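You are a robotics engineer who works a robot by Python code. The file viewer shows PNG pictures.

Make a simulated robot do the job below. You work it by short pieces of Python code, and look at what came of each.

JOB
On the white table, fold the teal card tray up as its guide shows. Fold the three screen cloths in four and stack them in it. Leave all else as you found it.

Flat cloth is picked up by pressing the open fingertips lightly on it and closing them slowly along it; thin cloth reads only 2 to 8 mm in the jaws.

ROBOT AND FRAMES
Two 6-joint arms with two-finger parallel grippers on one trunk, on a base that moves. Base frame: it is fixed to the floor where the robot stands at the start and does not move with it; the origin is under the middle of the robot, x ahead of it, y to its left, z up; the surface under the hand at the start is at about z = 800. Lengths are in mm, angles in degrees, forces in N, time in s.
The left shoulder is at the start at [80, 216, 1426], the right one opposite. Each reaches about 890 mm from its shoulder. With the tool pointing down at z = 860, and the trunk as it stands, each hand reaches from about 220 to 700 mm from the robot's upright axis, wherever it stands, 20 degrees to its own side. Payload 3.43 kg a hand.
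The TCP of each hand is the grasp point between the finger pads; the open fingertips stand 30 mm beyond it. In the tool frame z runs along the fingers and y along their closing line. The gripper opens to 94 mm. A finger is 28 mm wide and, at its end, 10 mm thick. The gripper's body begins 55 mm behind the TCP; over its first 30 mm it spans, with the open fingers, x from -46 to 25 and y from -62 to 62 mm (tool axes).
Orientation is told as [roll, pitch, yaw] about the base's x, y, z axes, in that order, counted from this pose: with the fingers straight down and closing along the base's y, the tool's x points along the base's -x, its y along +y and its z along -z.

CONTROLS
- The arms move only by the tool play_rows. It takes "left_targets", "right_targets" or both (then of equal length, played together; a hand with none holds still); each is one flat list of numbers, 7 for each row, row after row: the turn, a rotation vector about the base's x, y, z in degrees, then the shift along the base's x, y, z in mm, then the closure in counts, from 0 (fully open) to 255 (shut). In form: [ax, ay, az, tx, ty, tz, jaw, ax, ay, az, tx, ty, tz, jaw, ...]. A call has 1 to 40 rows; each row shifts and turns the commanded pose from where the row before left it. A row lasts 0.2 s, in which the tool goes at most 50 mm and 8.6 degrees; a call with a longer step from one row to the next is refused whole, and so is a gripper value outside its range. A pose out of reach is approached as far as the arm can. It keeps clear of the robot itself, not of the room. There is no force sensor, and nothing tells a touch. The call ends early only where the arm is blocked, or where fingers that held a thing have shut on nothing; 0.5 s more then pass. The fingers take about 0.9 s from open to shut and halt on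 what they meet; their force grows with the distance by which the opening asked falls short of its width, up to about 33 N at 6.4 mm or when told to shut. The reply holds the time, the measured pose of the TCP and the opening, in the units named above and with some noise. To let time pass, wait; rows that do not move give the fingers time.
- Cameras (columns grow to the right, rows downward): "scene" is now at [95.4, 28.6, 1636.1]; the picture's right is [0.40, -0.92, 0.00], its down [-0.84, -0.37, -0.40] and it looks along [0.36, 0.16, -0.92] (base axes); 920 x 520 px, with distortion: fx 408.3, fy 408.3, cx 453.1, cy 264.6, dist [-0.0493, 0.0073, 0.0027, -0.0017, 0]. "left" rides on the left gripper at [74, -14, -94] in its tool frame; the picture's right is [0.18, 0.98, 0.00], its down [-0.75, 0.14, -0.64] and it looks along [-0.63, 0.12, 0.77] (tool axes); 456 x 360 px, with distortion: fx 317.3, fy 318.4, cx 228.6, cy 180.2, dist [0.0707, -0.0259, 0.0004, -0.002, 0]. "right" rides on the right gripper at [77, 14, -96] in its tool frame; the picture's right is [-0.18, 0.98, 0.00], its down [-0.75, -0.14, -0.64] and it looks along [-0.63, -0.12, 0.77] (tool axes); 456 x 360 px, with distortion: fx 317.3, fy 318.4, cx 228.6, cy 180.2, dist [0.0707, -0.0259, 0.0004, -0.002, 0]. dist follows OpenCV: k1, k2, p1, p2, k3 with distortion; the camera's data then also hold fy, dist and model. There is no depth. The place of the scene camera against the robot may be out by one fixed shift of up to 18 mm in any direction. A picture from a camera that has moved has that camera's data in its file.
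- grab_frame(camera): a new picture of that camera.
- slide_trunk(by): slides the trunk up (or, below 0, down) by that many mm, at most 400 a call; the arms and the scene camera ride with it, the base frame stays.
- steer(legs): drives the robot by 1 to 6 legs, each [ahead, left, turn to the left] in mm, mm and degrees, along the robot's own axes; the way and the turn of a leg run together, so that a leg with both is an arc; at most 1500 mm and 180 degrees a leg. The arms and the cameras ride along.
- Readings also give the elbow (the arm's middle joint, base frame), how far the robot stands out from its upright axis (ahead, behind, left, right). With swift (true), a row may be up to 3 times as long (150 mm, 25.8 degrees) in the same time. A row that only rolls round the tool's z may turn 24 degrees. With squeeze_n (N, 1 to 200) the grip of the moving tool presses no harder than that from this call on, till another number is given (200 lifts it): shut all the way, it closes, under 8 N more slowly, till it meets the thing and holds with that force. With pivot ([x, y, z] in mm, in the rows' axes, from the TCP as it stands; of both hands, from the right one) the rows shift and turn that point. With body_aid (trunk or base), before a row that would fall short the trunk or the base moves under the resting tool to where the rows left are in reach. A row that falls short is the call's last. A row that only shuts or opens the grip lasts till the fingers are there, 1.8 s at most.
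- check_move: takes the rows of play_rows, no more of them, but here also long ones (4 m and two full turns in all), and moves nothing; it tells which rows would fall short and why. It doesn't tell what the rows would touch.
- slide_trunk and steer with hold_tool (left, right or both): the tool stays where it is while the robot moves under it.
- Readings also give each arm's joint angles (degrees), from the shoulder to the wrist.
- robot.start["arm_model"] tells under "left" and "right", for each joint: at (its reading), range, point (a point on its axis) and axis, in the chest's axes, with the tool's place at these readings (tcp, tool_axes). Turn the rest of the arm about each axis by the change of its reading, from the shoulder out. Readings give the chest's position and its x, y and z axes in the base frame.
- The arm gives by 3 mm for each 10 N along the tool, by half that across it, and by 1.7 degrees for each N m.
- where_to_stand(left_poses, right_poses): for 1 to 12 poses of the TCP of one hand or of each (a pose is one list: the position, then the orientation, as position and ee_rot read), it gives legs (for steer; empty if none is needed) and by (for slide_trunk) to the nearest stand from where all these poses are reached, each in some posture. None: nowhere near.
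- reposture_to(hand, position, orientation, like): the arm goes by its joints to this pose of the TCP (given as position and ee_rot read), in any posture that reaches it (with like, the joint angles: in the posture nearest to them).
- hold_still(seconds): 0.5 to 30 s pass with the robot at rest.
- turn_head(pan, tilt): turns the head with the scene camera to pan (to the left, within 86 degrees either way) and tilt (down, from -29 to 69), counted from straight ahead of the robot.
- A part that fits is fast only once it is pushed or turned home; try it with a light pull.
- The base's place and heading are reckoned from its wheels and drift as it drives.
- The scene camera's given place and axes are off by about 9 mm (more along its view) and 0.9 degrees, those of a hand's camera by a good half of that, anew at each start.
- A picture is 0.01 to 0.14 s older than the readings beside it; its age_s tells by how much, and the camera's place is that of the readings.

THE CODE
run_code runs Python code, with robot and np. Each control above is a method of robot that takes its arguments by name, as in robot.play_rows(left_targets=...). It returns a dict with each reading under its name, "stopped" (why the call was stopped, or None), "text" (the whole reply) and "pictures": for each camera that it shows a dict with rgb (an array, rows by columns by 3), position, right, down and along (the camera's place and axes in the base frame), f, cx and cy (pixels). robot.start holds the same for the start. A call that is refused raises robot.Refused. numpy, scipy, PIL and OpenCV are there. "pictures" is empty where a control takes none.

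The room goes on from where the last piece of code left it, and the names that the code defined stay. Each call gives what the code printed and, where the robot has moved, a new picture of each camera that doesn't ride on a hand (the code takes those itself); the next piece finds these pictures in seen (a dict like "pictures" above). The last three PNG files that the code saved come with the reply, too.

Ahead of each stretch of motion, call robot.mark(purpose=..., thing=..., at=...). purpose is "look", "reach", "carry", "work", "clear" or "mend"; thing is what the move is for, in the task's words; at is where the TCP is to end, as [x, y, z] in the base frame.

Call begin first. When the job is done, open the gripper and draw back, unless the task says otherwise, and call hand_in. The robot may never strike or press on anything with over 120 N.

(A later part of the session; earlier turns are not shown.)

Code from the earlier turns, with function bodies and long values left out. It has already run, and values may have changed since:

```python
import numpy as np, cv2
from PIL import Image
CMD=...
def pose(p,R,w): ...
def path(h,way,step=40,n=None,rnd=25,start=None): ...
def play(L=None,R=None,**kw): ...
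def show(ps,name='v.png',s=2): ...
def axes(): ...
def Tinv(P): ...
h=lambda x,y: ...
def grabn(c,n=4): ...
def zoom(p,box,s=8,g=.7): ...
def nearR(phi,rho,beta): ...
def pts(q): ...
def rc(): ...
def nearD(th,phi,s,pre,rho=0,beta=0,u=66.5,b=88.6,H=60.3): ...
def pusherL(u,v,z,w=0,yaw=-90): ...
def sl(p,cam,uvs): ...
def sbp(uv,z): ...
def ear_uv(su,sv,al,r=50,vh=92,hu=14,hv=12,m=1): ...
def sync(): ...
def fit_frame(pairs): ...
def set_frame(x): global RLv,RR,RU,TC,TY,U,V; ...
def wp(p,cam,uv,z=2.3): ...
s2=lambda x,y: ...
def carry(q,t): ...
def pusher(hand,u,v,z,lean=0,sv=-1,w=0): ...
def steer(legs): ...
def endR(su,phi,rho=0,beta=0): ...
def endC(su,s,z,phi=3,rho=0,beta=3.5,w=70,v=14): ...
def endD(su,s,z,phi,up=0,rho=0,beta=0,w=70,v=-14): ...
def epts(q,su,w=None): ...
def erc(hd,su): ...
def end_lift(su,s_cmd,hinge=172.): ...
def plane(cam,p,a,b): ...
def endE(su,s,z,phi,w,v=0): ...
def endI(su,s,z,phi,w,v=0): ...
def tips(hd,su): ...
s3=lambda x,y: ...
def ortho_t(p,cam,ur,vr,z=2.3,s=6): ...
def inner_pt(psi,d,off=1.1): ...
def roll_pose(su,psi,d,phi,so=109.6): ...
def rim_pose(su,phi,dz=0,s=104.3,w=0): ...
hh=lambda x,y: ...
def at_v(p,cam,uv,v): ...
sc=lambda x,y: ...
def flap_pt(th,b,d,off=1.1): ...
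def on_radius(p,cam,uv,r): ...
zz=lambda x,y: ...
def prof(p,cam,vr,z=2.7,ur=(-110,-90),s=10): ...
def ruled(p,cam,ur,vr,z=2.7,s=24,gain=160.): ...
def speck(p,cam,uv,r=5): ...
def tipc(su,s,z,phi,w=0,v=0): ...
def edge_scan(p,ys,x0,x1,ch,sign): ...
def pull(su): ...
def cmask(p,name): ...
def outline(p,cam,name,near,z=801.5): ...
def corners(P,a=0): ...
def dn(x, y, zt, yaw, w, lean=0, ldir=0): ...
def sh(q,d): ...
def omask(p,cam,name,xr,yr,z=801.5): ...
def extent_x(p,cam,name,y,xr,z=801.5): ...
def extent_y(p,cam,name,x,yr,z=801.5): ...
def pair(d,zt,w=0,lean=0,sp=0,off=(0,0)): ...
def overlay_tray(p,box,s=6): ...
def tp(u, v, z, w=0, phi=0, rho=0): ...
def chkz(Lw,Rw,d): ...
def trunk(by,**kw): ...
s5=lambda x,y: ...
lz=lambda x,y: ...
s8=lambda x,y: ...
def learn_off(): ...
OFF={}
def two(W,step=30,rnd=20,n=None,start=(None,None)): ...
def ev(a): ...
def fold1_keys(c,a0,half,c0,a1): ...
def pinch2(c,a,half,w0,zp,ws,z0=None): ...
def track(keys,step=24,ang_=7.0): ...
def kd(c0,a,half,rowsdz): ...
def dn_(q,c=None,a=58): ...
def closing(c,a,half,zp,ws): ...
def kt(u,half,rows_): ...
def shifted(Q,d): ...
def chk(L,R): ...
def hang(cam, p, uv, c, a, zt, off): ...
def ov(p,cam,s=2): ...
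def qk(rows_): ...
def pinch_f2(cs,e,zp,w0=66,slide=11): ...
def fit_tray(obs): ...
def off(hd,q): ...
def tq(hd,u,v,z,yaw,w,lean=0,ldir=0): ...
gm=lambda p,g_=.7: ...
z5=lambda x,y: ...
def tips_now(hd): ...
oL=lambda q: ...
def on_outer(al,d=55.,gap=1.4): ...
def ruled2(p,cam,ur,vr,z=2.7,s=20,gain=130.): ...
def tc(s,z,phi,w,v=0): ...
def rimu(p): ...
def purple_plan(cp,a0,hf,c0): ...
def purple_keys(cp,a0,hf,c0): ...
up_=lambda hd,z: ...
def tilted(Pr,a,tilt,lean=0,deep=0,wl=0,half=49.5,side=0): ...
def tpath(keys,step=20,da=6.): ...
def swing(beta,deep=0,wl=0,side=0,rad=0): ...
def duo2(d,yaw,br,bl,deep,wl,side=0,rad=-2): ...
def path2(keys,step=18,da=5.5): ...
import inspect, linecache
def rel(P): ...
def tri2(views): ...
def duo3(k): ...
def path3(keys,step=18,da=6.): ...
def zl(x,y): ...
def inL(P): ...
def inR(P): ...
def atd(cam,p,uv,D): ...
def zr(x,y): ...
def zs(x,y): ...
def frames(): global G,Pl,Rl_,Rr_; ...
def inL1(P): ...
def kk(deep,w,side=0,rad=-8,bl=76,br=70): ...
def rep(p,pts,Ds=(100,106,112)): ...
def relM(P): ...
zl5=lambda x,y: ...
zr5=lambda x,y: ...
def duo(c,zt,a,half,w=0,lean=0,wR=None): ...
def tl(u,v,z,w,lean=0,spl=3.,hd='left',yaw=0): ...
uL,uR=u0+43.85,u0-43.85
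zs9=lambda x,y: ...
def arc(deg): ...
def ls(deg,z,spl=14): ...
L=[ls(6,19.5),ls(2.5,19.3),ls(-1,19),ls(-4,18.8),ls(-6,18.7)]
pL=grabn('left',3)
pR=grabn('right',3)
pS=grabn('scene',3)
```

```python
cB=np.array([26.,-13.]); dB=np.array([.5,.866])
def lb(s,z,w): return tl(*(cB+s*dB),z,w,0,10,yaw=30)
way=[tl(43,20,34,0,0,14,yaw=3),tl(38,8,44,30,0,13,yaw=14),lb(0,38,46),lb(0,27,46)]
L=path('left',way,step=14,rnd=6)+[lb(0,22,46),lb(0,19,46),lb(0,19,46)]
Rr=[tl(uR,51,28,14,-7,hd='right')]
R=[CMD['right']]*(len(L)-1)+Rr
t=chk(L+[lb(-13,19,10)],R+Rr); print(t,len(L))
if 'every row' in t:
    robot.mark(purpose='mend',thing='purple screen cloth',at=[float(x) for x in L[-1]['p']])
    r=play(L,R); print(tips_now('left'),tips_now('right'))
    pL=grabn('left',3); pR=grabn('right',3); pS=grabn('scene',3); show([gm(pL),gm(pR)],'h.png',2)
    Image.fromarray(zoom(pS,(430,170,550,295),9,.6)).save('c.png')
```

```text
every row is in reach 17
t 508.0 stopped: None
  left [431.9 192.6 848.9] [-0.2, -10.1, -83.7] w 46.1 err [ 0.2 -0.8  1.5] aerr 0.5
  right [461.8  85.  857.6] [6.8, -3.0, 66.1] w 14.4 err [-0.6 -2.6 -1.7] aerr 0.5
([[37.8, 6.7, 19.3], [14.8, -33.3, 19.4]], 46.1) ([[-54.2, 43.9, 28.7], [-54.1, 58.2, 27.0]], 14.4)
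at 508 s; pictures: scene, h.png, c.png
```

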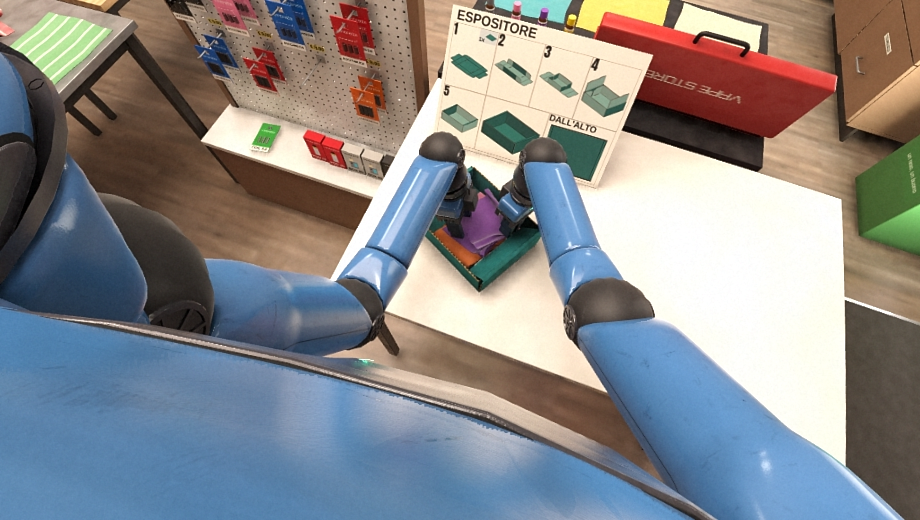

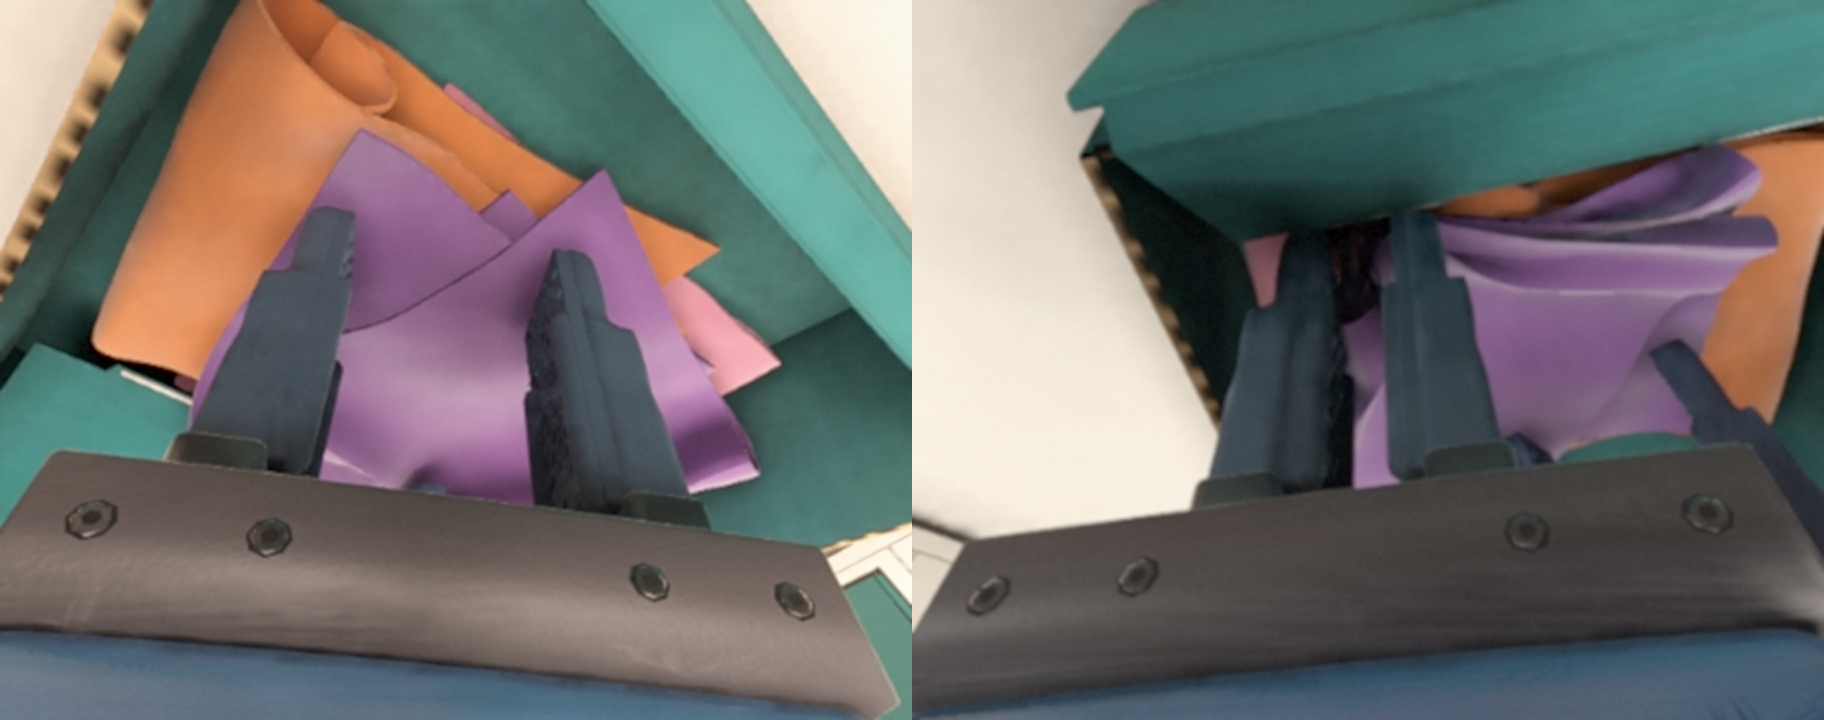

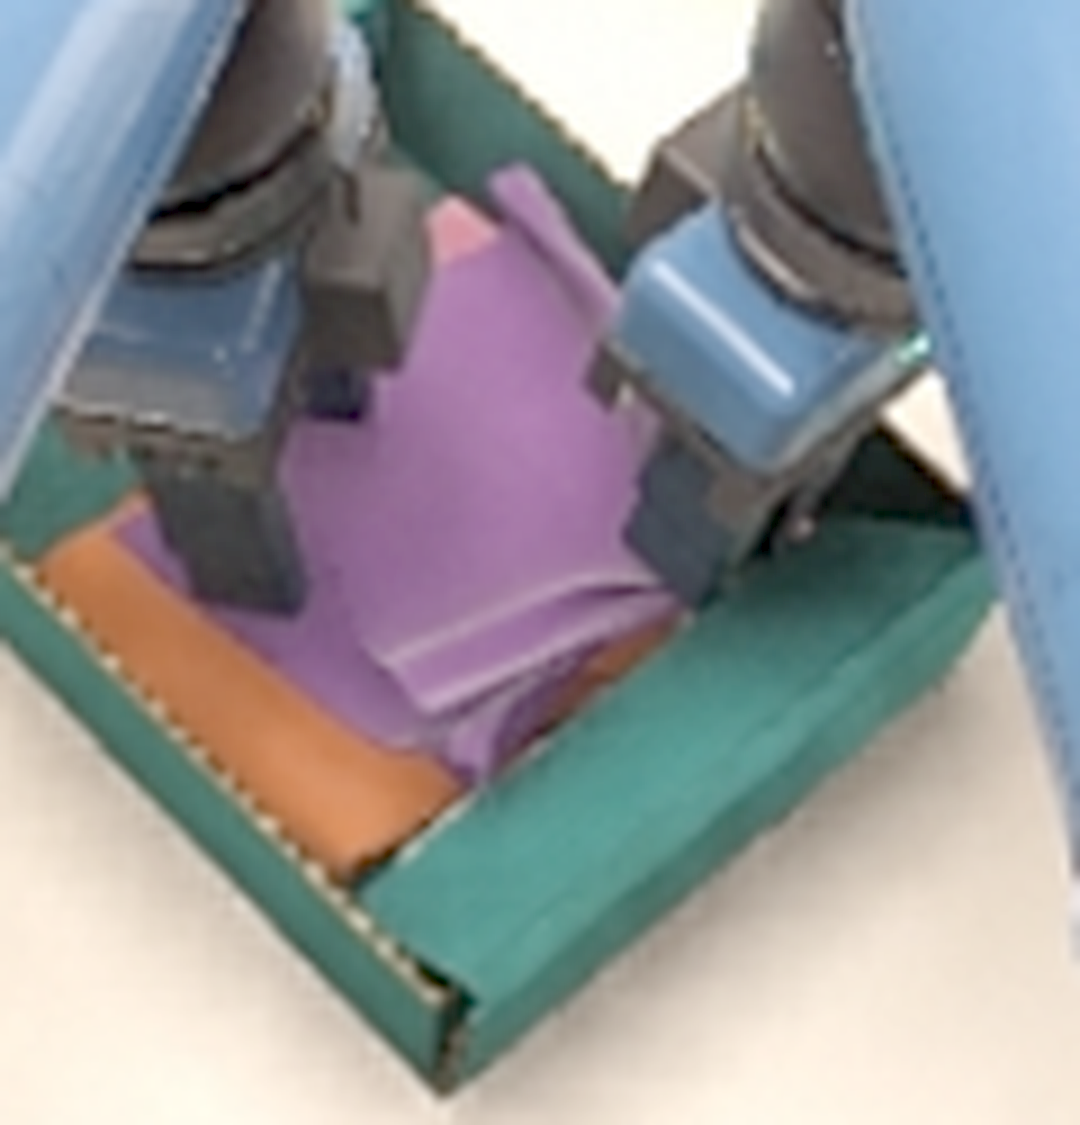

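```python
pL6,pR6,pS6=pL,pR,pS
L=[lb(-.5,18.6,40),lb(-2.5,18.4,33),lb(-5.3,18.4,26),lb(-8,18.4,26)]
r=play(L,None); print(tips_now('left'),tips_now('right'))
pL=grabn('left',3); pR=grabn('right',3); pS=grabn('scene',3); show([gm(pL),gm(pR)],'h.png',2)
Image.fromarray(zoom(pS,(430,170,550,295),9,.6)).save('c.png')
```

```text
t 509.9 stopped: None
  left [423.6 191.7 848.1] [0.1, -10.0, -83.7] w 24.5 err [-0.2 -0.8  1.3] aerr 0.5
  right [461.9  85.2 857.8] [6.9, -3.1, 66.1] w 14.4 err [-0.5 -2.4 -1.5] aerr 0.6
([[28.4, -9.8, 18.6], [16.2, -31.1, 18.5]], 24.5) ([[-53.9, 43.9, 28.9], [-53.9, 58.2, 27.2]], 14.4)
at 510 s; pictures: scene, h.png, c.png
```

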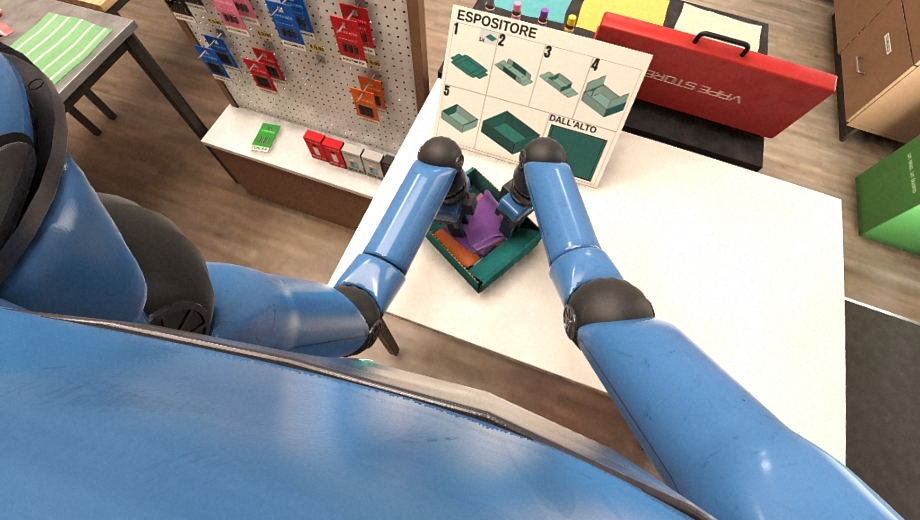

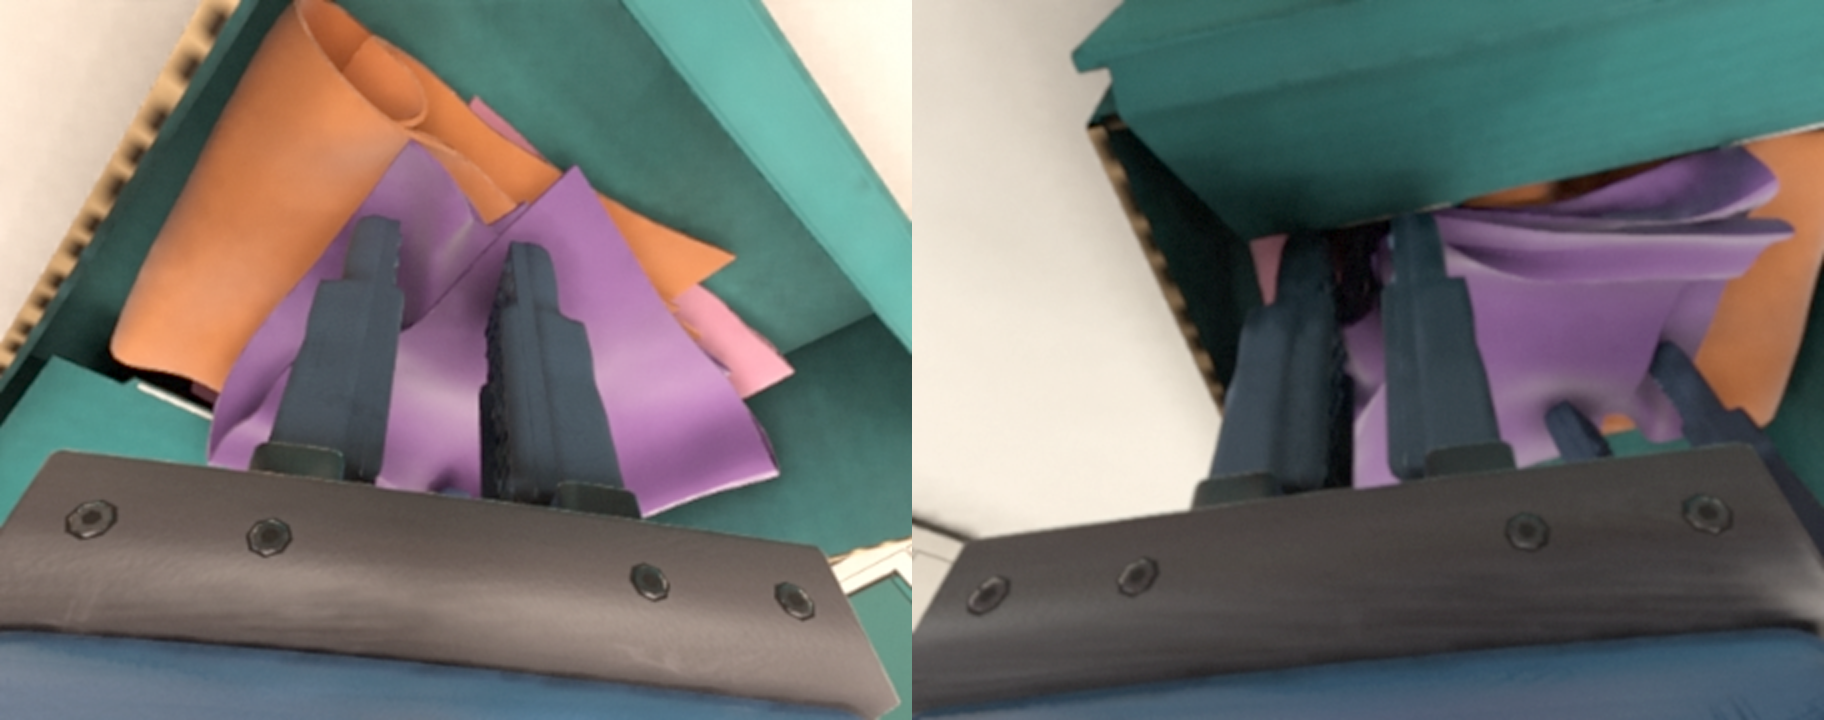

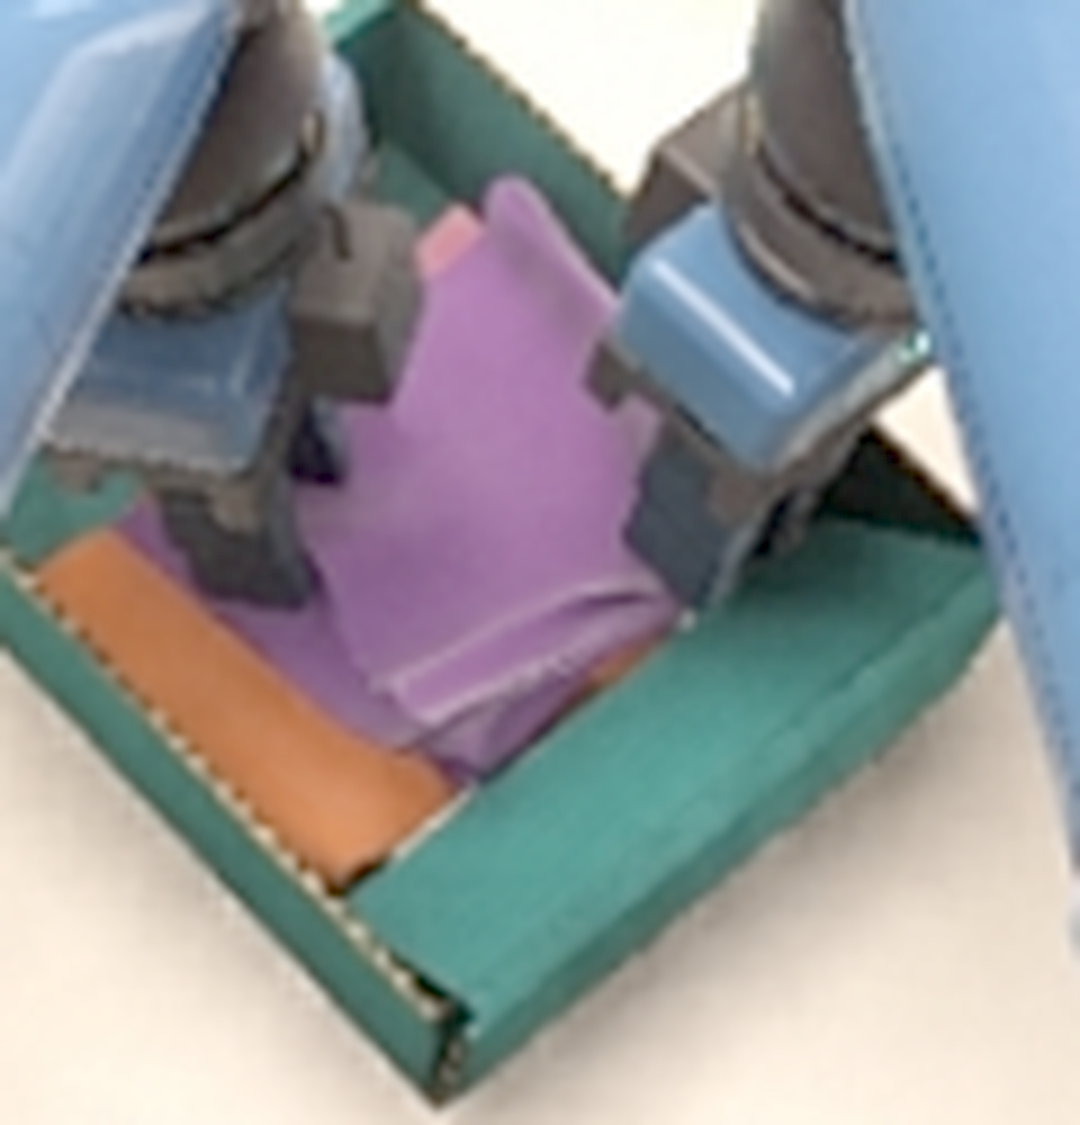

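```python
pL7,pR7,pS7=pL,pR,pS
def cornersL(p,pts): return {k:Tinv(wp(p,'left',h(*q[:2]),q[2])).round().tolist()[:2] for k,q in pts.items()}
print(cornersL(pL6,dict(top=(605,169,19),bot=(510,189,16),inn=(361,129,26),or1=(719,248,7),pink=(781,365,12),pinkN=(449,84,4))))
print(cornersL(pL7,dict(top=(577,165,20),bot=(525,203,16),inn=(412,140,26),or1=(736,257,7),pink=(795,371,12),pinkN=(476,96,4))))
def lpin(s,z,w,lean):
    # near finger's pad centre stays at s along dB and at height z
    q=tl(*(cB+s*dB),z,w,lean,10,yaw=30); return pose(q['p']+q['R'][:,1]*(w/2+5),q['R'],w)
s_n=-8-13-5
L=[lpin(s_n,18.4,26,a) for a in (2,4.5,7,10,13)]
print([np.round(Tinv(q['p']+OFF['left'][0]+q['R']@[0,k*18,30]),1).tolist() for q in (L[0],L[-1]) for k in (1,-1)])
t=chk(L,[CMD['right']]*len(L)); print(t)
if 'every row' in t:
    r=play(L,None); print(tips_now('left'))
    pL=grabn('left',3); pR=grabn('right',3); pS=grabn('scene',3); show([gm(pL),gm(pR)],'h.png',2)
    Image.fromarray(zoom(pS,(430,170,550,295),9,.6)).save('c.png')
```

```text
{'top': [70.0, -7.0], 'bot': [52.0, -17.0], 'inn': [47.0, -52.0], 'or1': [71.0, 39.0], 'pink': [60.0, 86.0], 'pinkN': [56.0, -39.0]}
{'top': [64.0, -20.0], 'bot': [48.0, -20.0], 'inn': [48.0, -51.0], 'or1': [68.0, 37.0], 'pink': [57.0, 84.0], 'pinkN': [54.0, -40.0]}
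[[30.8, -4.2, 19.8], [12.9, -35.4, 18.4], [31.4, -5.6, 26.5], [12.8, -35.4, 18.5]]
every row is in reach
t 511.4 stopped: None
  left [415.8 191.6 851.8] [13.2, -10.0, -83.7] w 24.5 err [-0.7 -0.5  1.7] aerr 0.5
  right [461.8  85.2 857.8] [6.9, -3.1, 66.1] w 14.4 err [-0.6 -2.4 -1.5] aerr 0.6
([[28.9, -11.6, 25.8], [16.2, -31.8, 20.3]], 24.5)
at 511 s; pictures: scene, h.png, c.png
```

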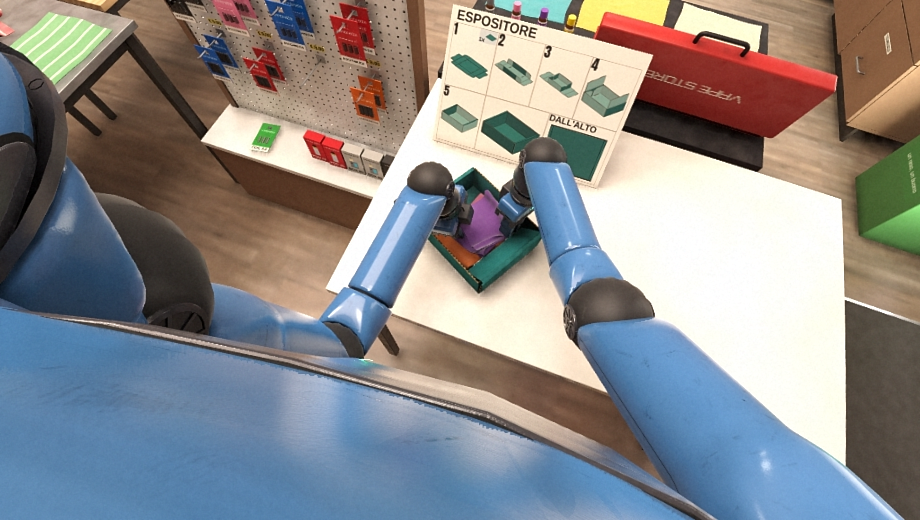

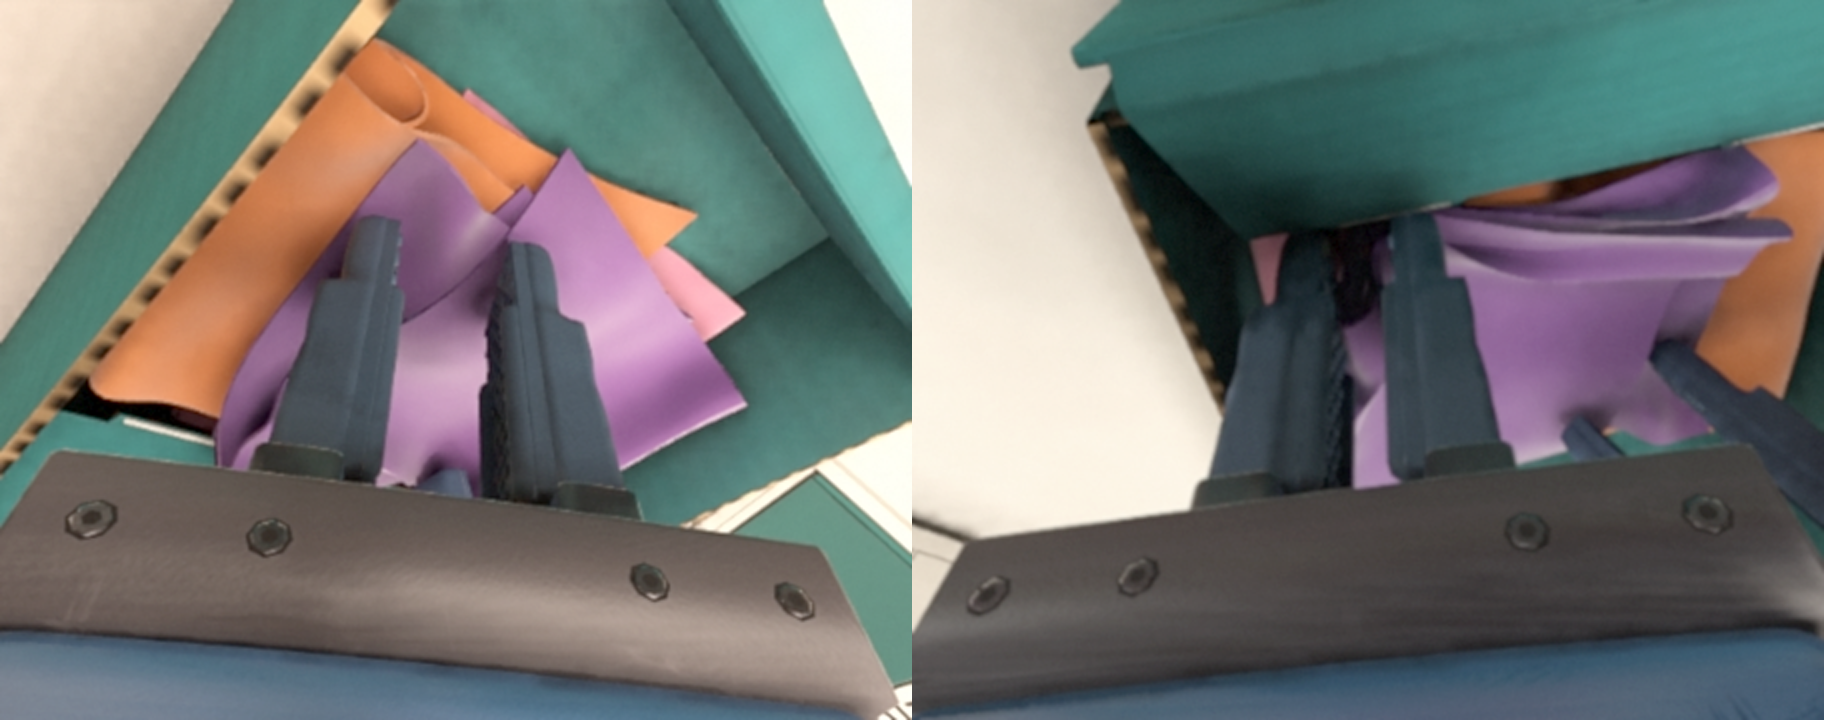

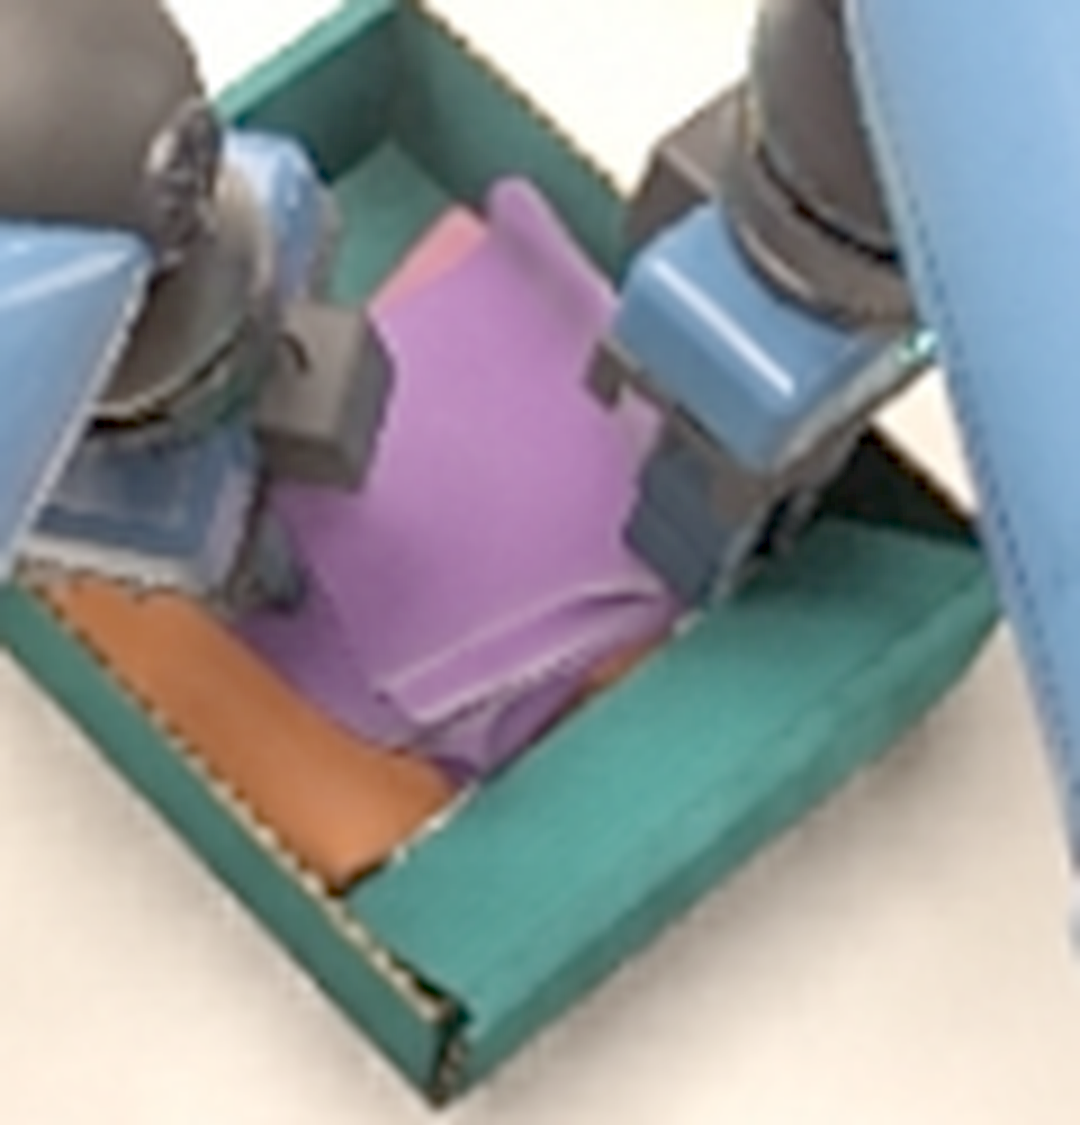

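```python
pL8,pR8,pS8=pL,pR,pS
for nm,(a,b) in dict(top=((577,165),(568,149)),bot=((525,203),(526,184)),inn=((412,140),(417,140)),or1=((736,257),(697,214))).items():
    P,e=tri2([('left',pL7,h(*a)),('left',pL8,h(*b))]); print(nm,Tinv(P).round(),round(e,1))
print(cornersL(pL8,dict(top=(568,149,22),bot=(526,184,16),inn=(417,140,26),or1=(697,214,7),pink=(745,315,12))))
pL=grabn('left',6)
Image.fromarray(np.hstack([zoom(pL7,(150,50,400,260),4,.6),zoom(pL,(150,50,400,260),4,.6)])).save('a.png')
```

```text
top [ 61. -17.  13.] 0.2
bot [ 50. -22.  19.] 0.5
inn [ 43. -48.  17.] 0.2
or1 [68. 39.  5.] 0.3
{'top': [63.0, -23.0], 'bot': [49.0, -20.0], 'inn': [47.0, -53.0], 'or1': [68.0, 36.0], 'pink': [56.0, 86.0]}
at 511 s; pictures: a.png
```

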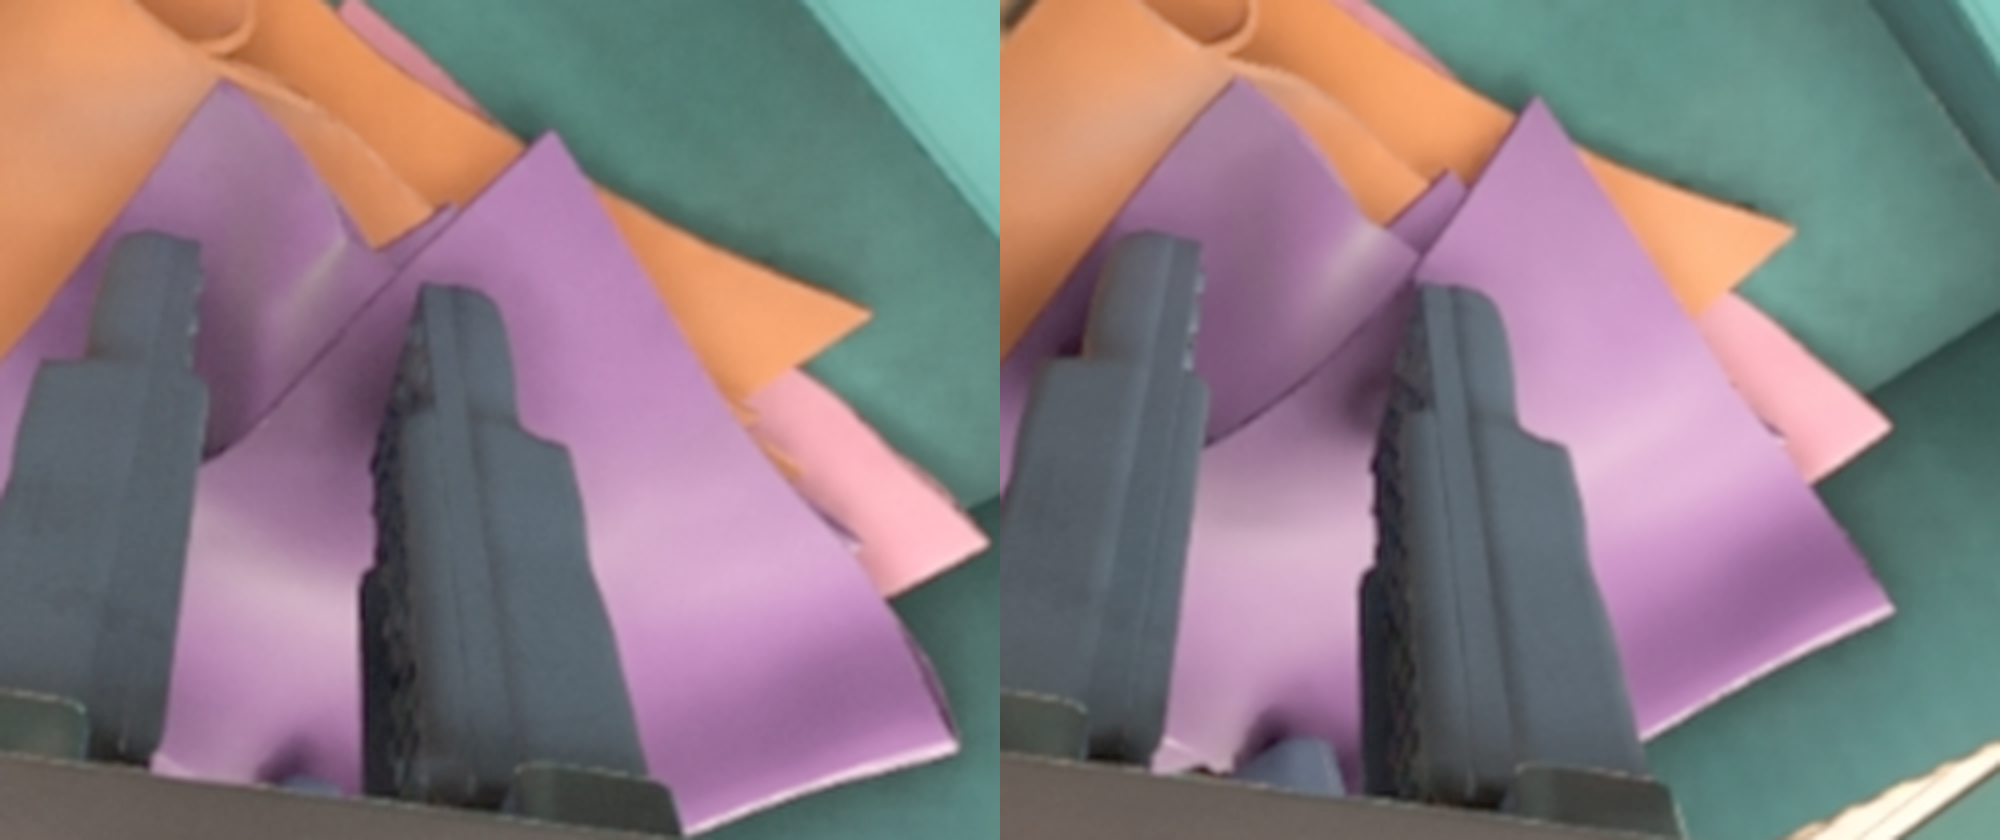

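```python
def lb2(uv,z,w,yaw=30): return tl(*uv,z,w,0,10,yaw=yaw)
d2=np.array([.36,.93])
L=[lpin(s_n,18.4,26,7),lb(-8,18.4,26),lb(-7,18.4,35),lb(-3.5,18.4,44),lb(0,18.4,44)]+[lb2(cB+s*d2,z,44,30-s*.4) for s,z in((4,18.3),(9,18.1),(14,18),(17,18))]
t=chk(L,[CMD['right']]*len(L)); print(t)
if 'every row' in t:
    robot.mark(purpose='mend',thing='purple screen cloth',at=[float(x) for x in L[-1]['p']])
    r=play(L,None); print(tips_now('left'))
    pL=grabn('left',3); pR=grabn('right',3); pS=grabn('scene',3); show([gm(pL),gm(pR)],'h.png',2)
    Image.fromarray(zoom(pS,(430,170,550,295),9,.6)).save('c.png')
```

```text
every row is in reach
t 513.6 stopped: None
  left [449.7 191.6 848. ] [0.0, -9.9, -90.4] w 43.6 err [ 0.4 -1.1  1.6] aerr 0.6
  right [461.8  85.3 857.8] [6.9, -3.0, 66.1] w 14.4 err [-0.6 -2.3 -1.5] aerr 0.6
([[41.0, 22.9, 18.4], [23.8, -17.1, 18.4]], 43.6)
at 514 s; pictures: scene, h.png, c.png
```

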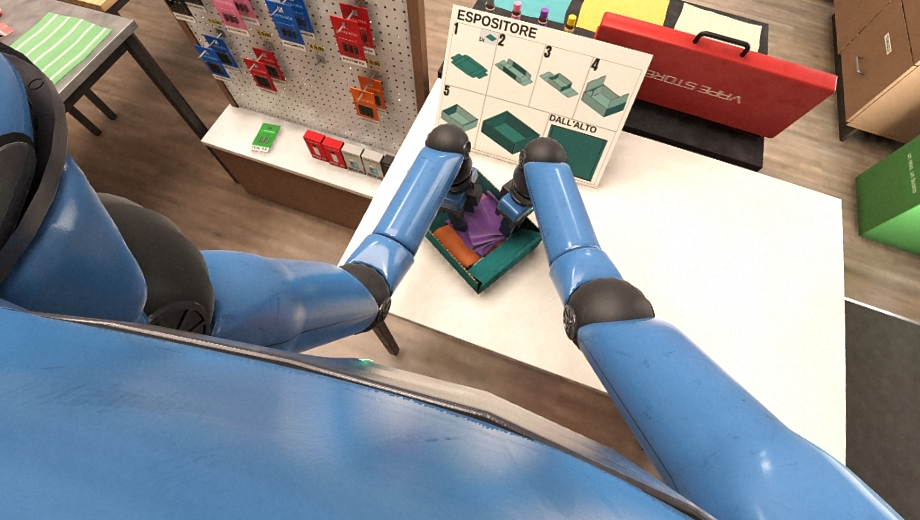

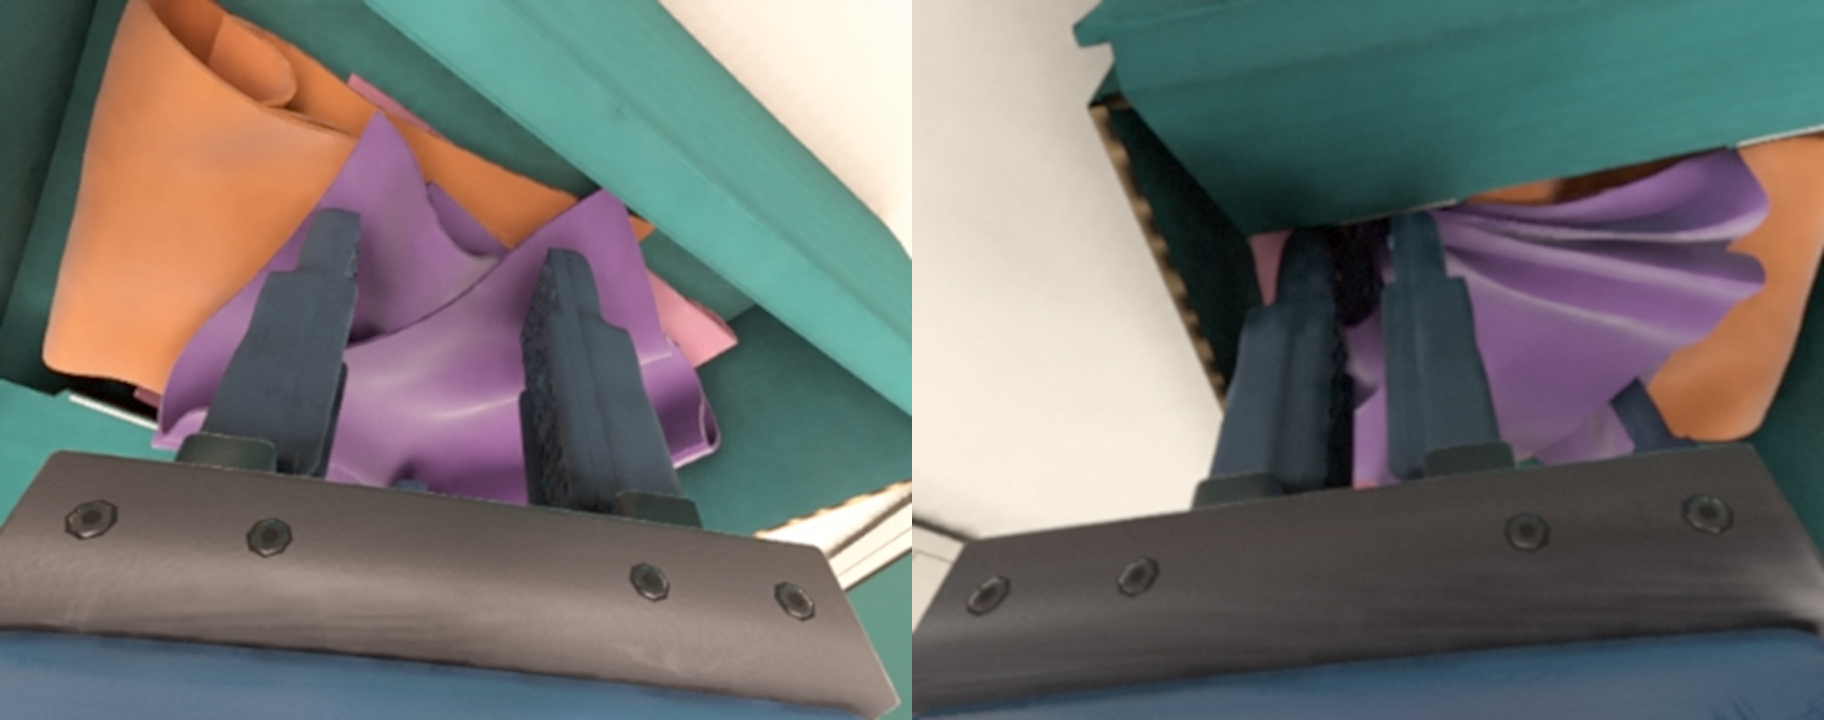

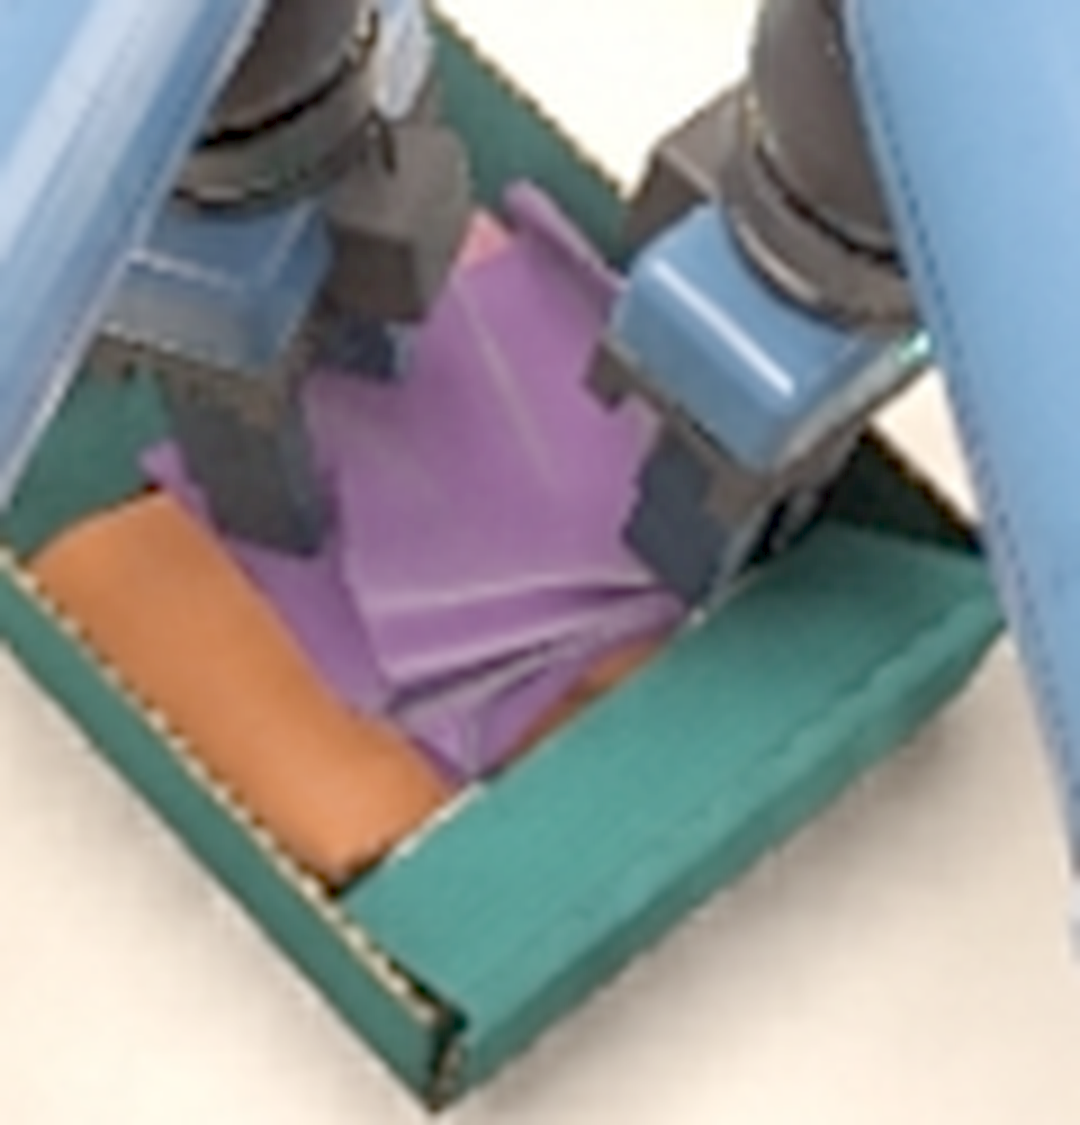

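```python
oR=lambda q:off('right',q)
way=[tl(uR,50,50,16,-5,hd='right'),tl(uR-2,47,95,24,-2,hd='right'),tl(-72,36,135,40,0,2,hd='right',yaw=-22),oR(endE(-1,150,138,8,58,v=8))]
R=path('right',way,step=26,rnd=18)
Lp=[lb2(cB+17*d2,z,44,23.2) for z in (17,16)]
t=chk(Lp+[Lp[-1]]*(len(R)-2),R); print(t,len(R))
if 'every row' in t:
    robot.mark(purpose='mend',thing='right inner wall of the teal card tray',at=[float(x) for x in R[-1]['p']])
    r=play(Lp,R); print(tips_now('left'),tips_now('right'))
    pL=grabn('left',3); pR=grabn('right',3); pS=grabn('scene',3)
    Image.fromarray(np.hstack([ov(pL,'left'),ov(pR,'right')])).save('h.png')
    Image.fromarray(zoom(pS,(410,160,580,310),7,.6)).save('c.png')
```

```text
every row is in reach 23
t 518.7 stopped: None
  left [448.6 191.1 846.1] [0.0, -9.9, -90.4] w 43.6 err [-0.7 -1.6  1.7] aerr 0.6
  right [390.6  39.3 971.8] [7.7, -0.9, -23.7] w 57.2 err [-1.  -2.8 -1.5] aerr 0.5
([[40.1, 22.1, 16.5], [22.9, -17.9, 16.5]], 43.6) ([[-93.7, 8.1, 145.9], [-150.4, 8.1, 138.2]], 57.2)
at 519 s; pictures: scene, h.png, c.png
```

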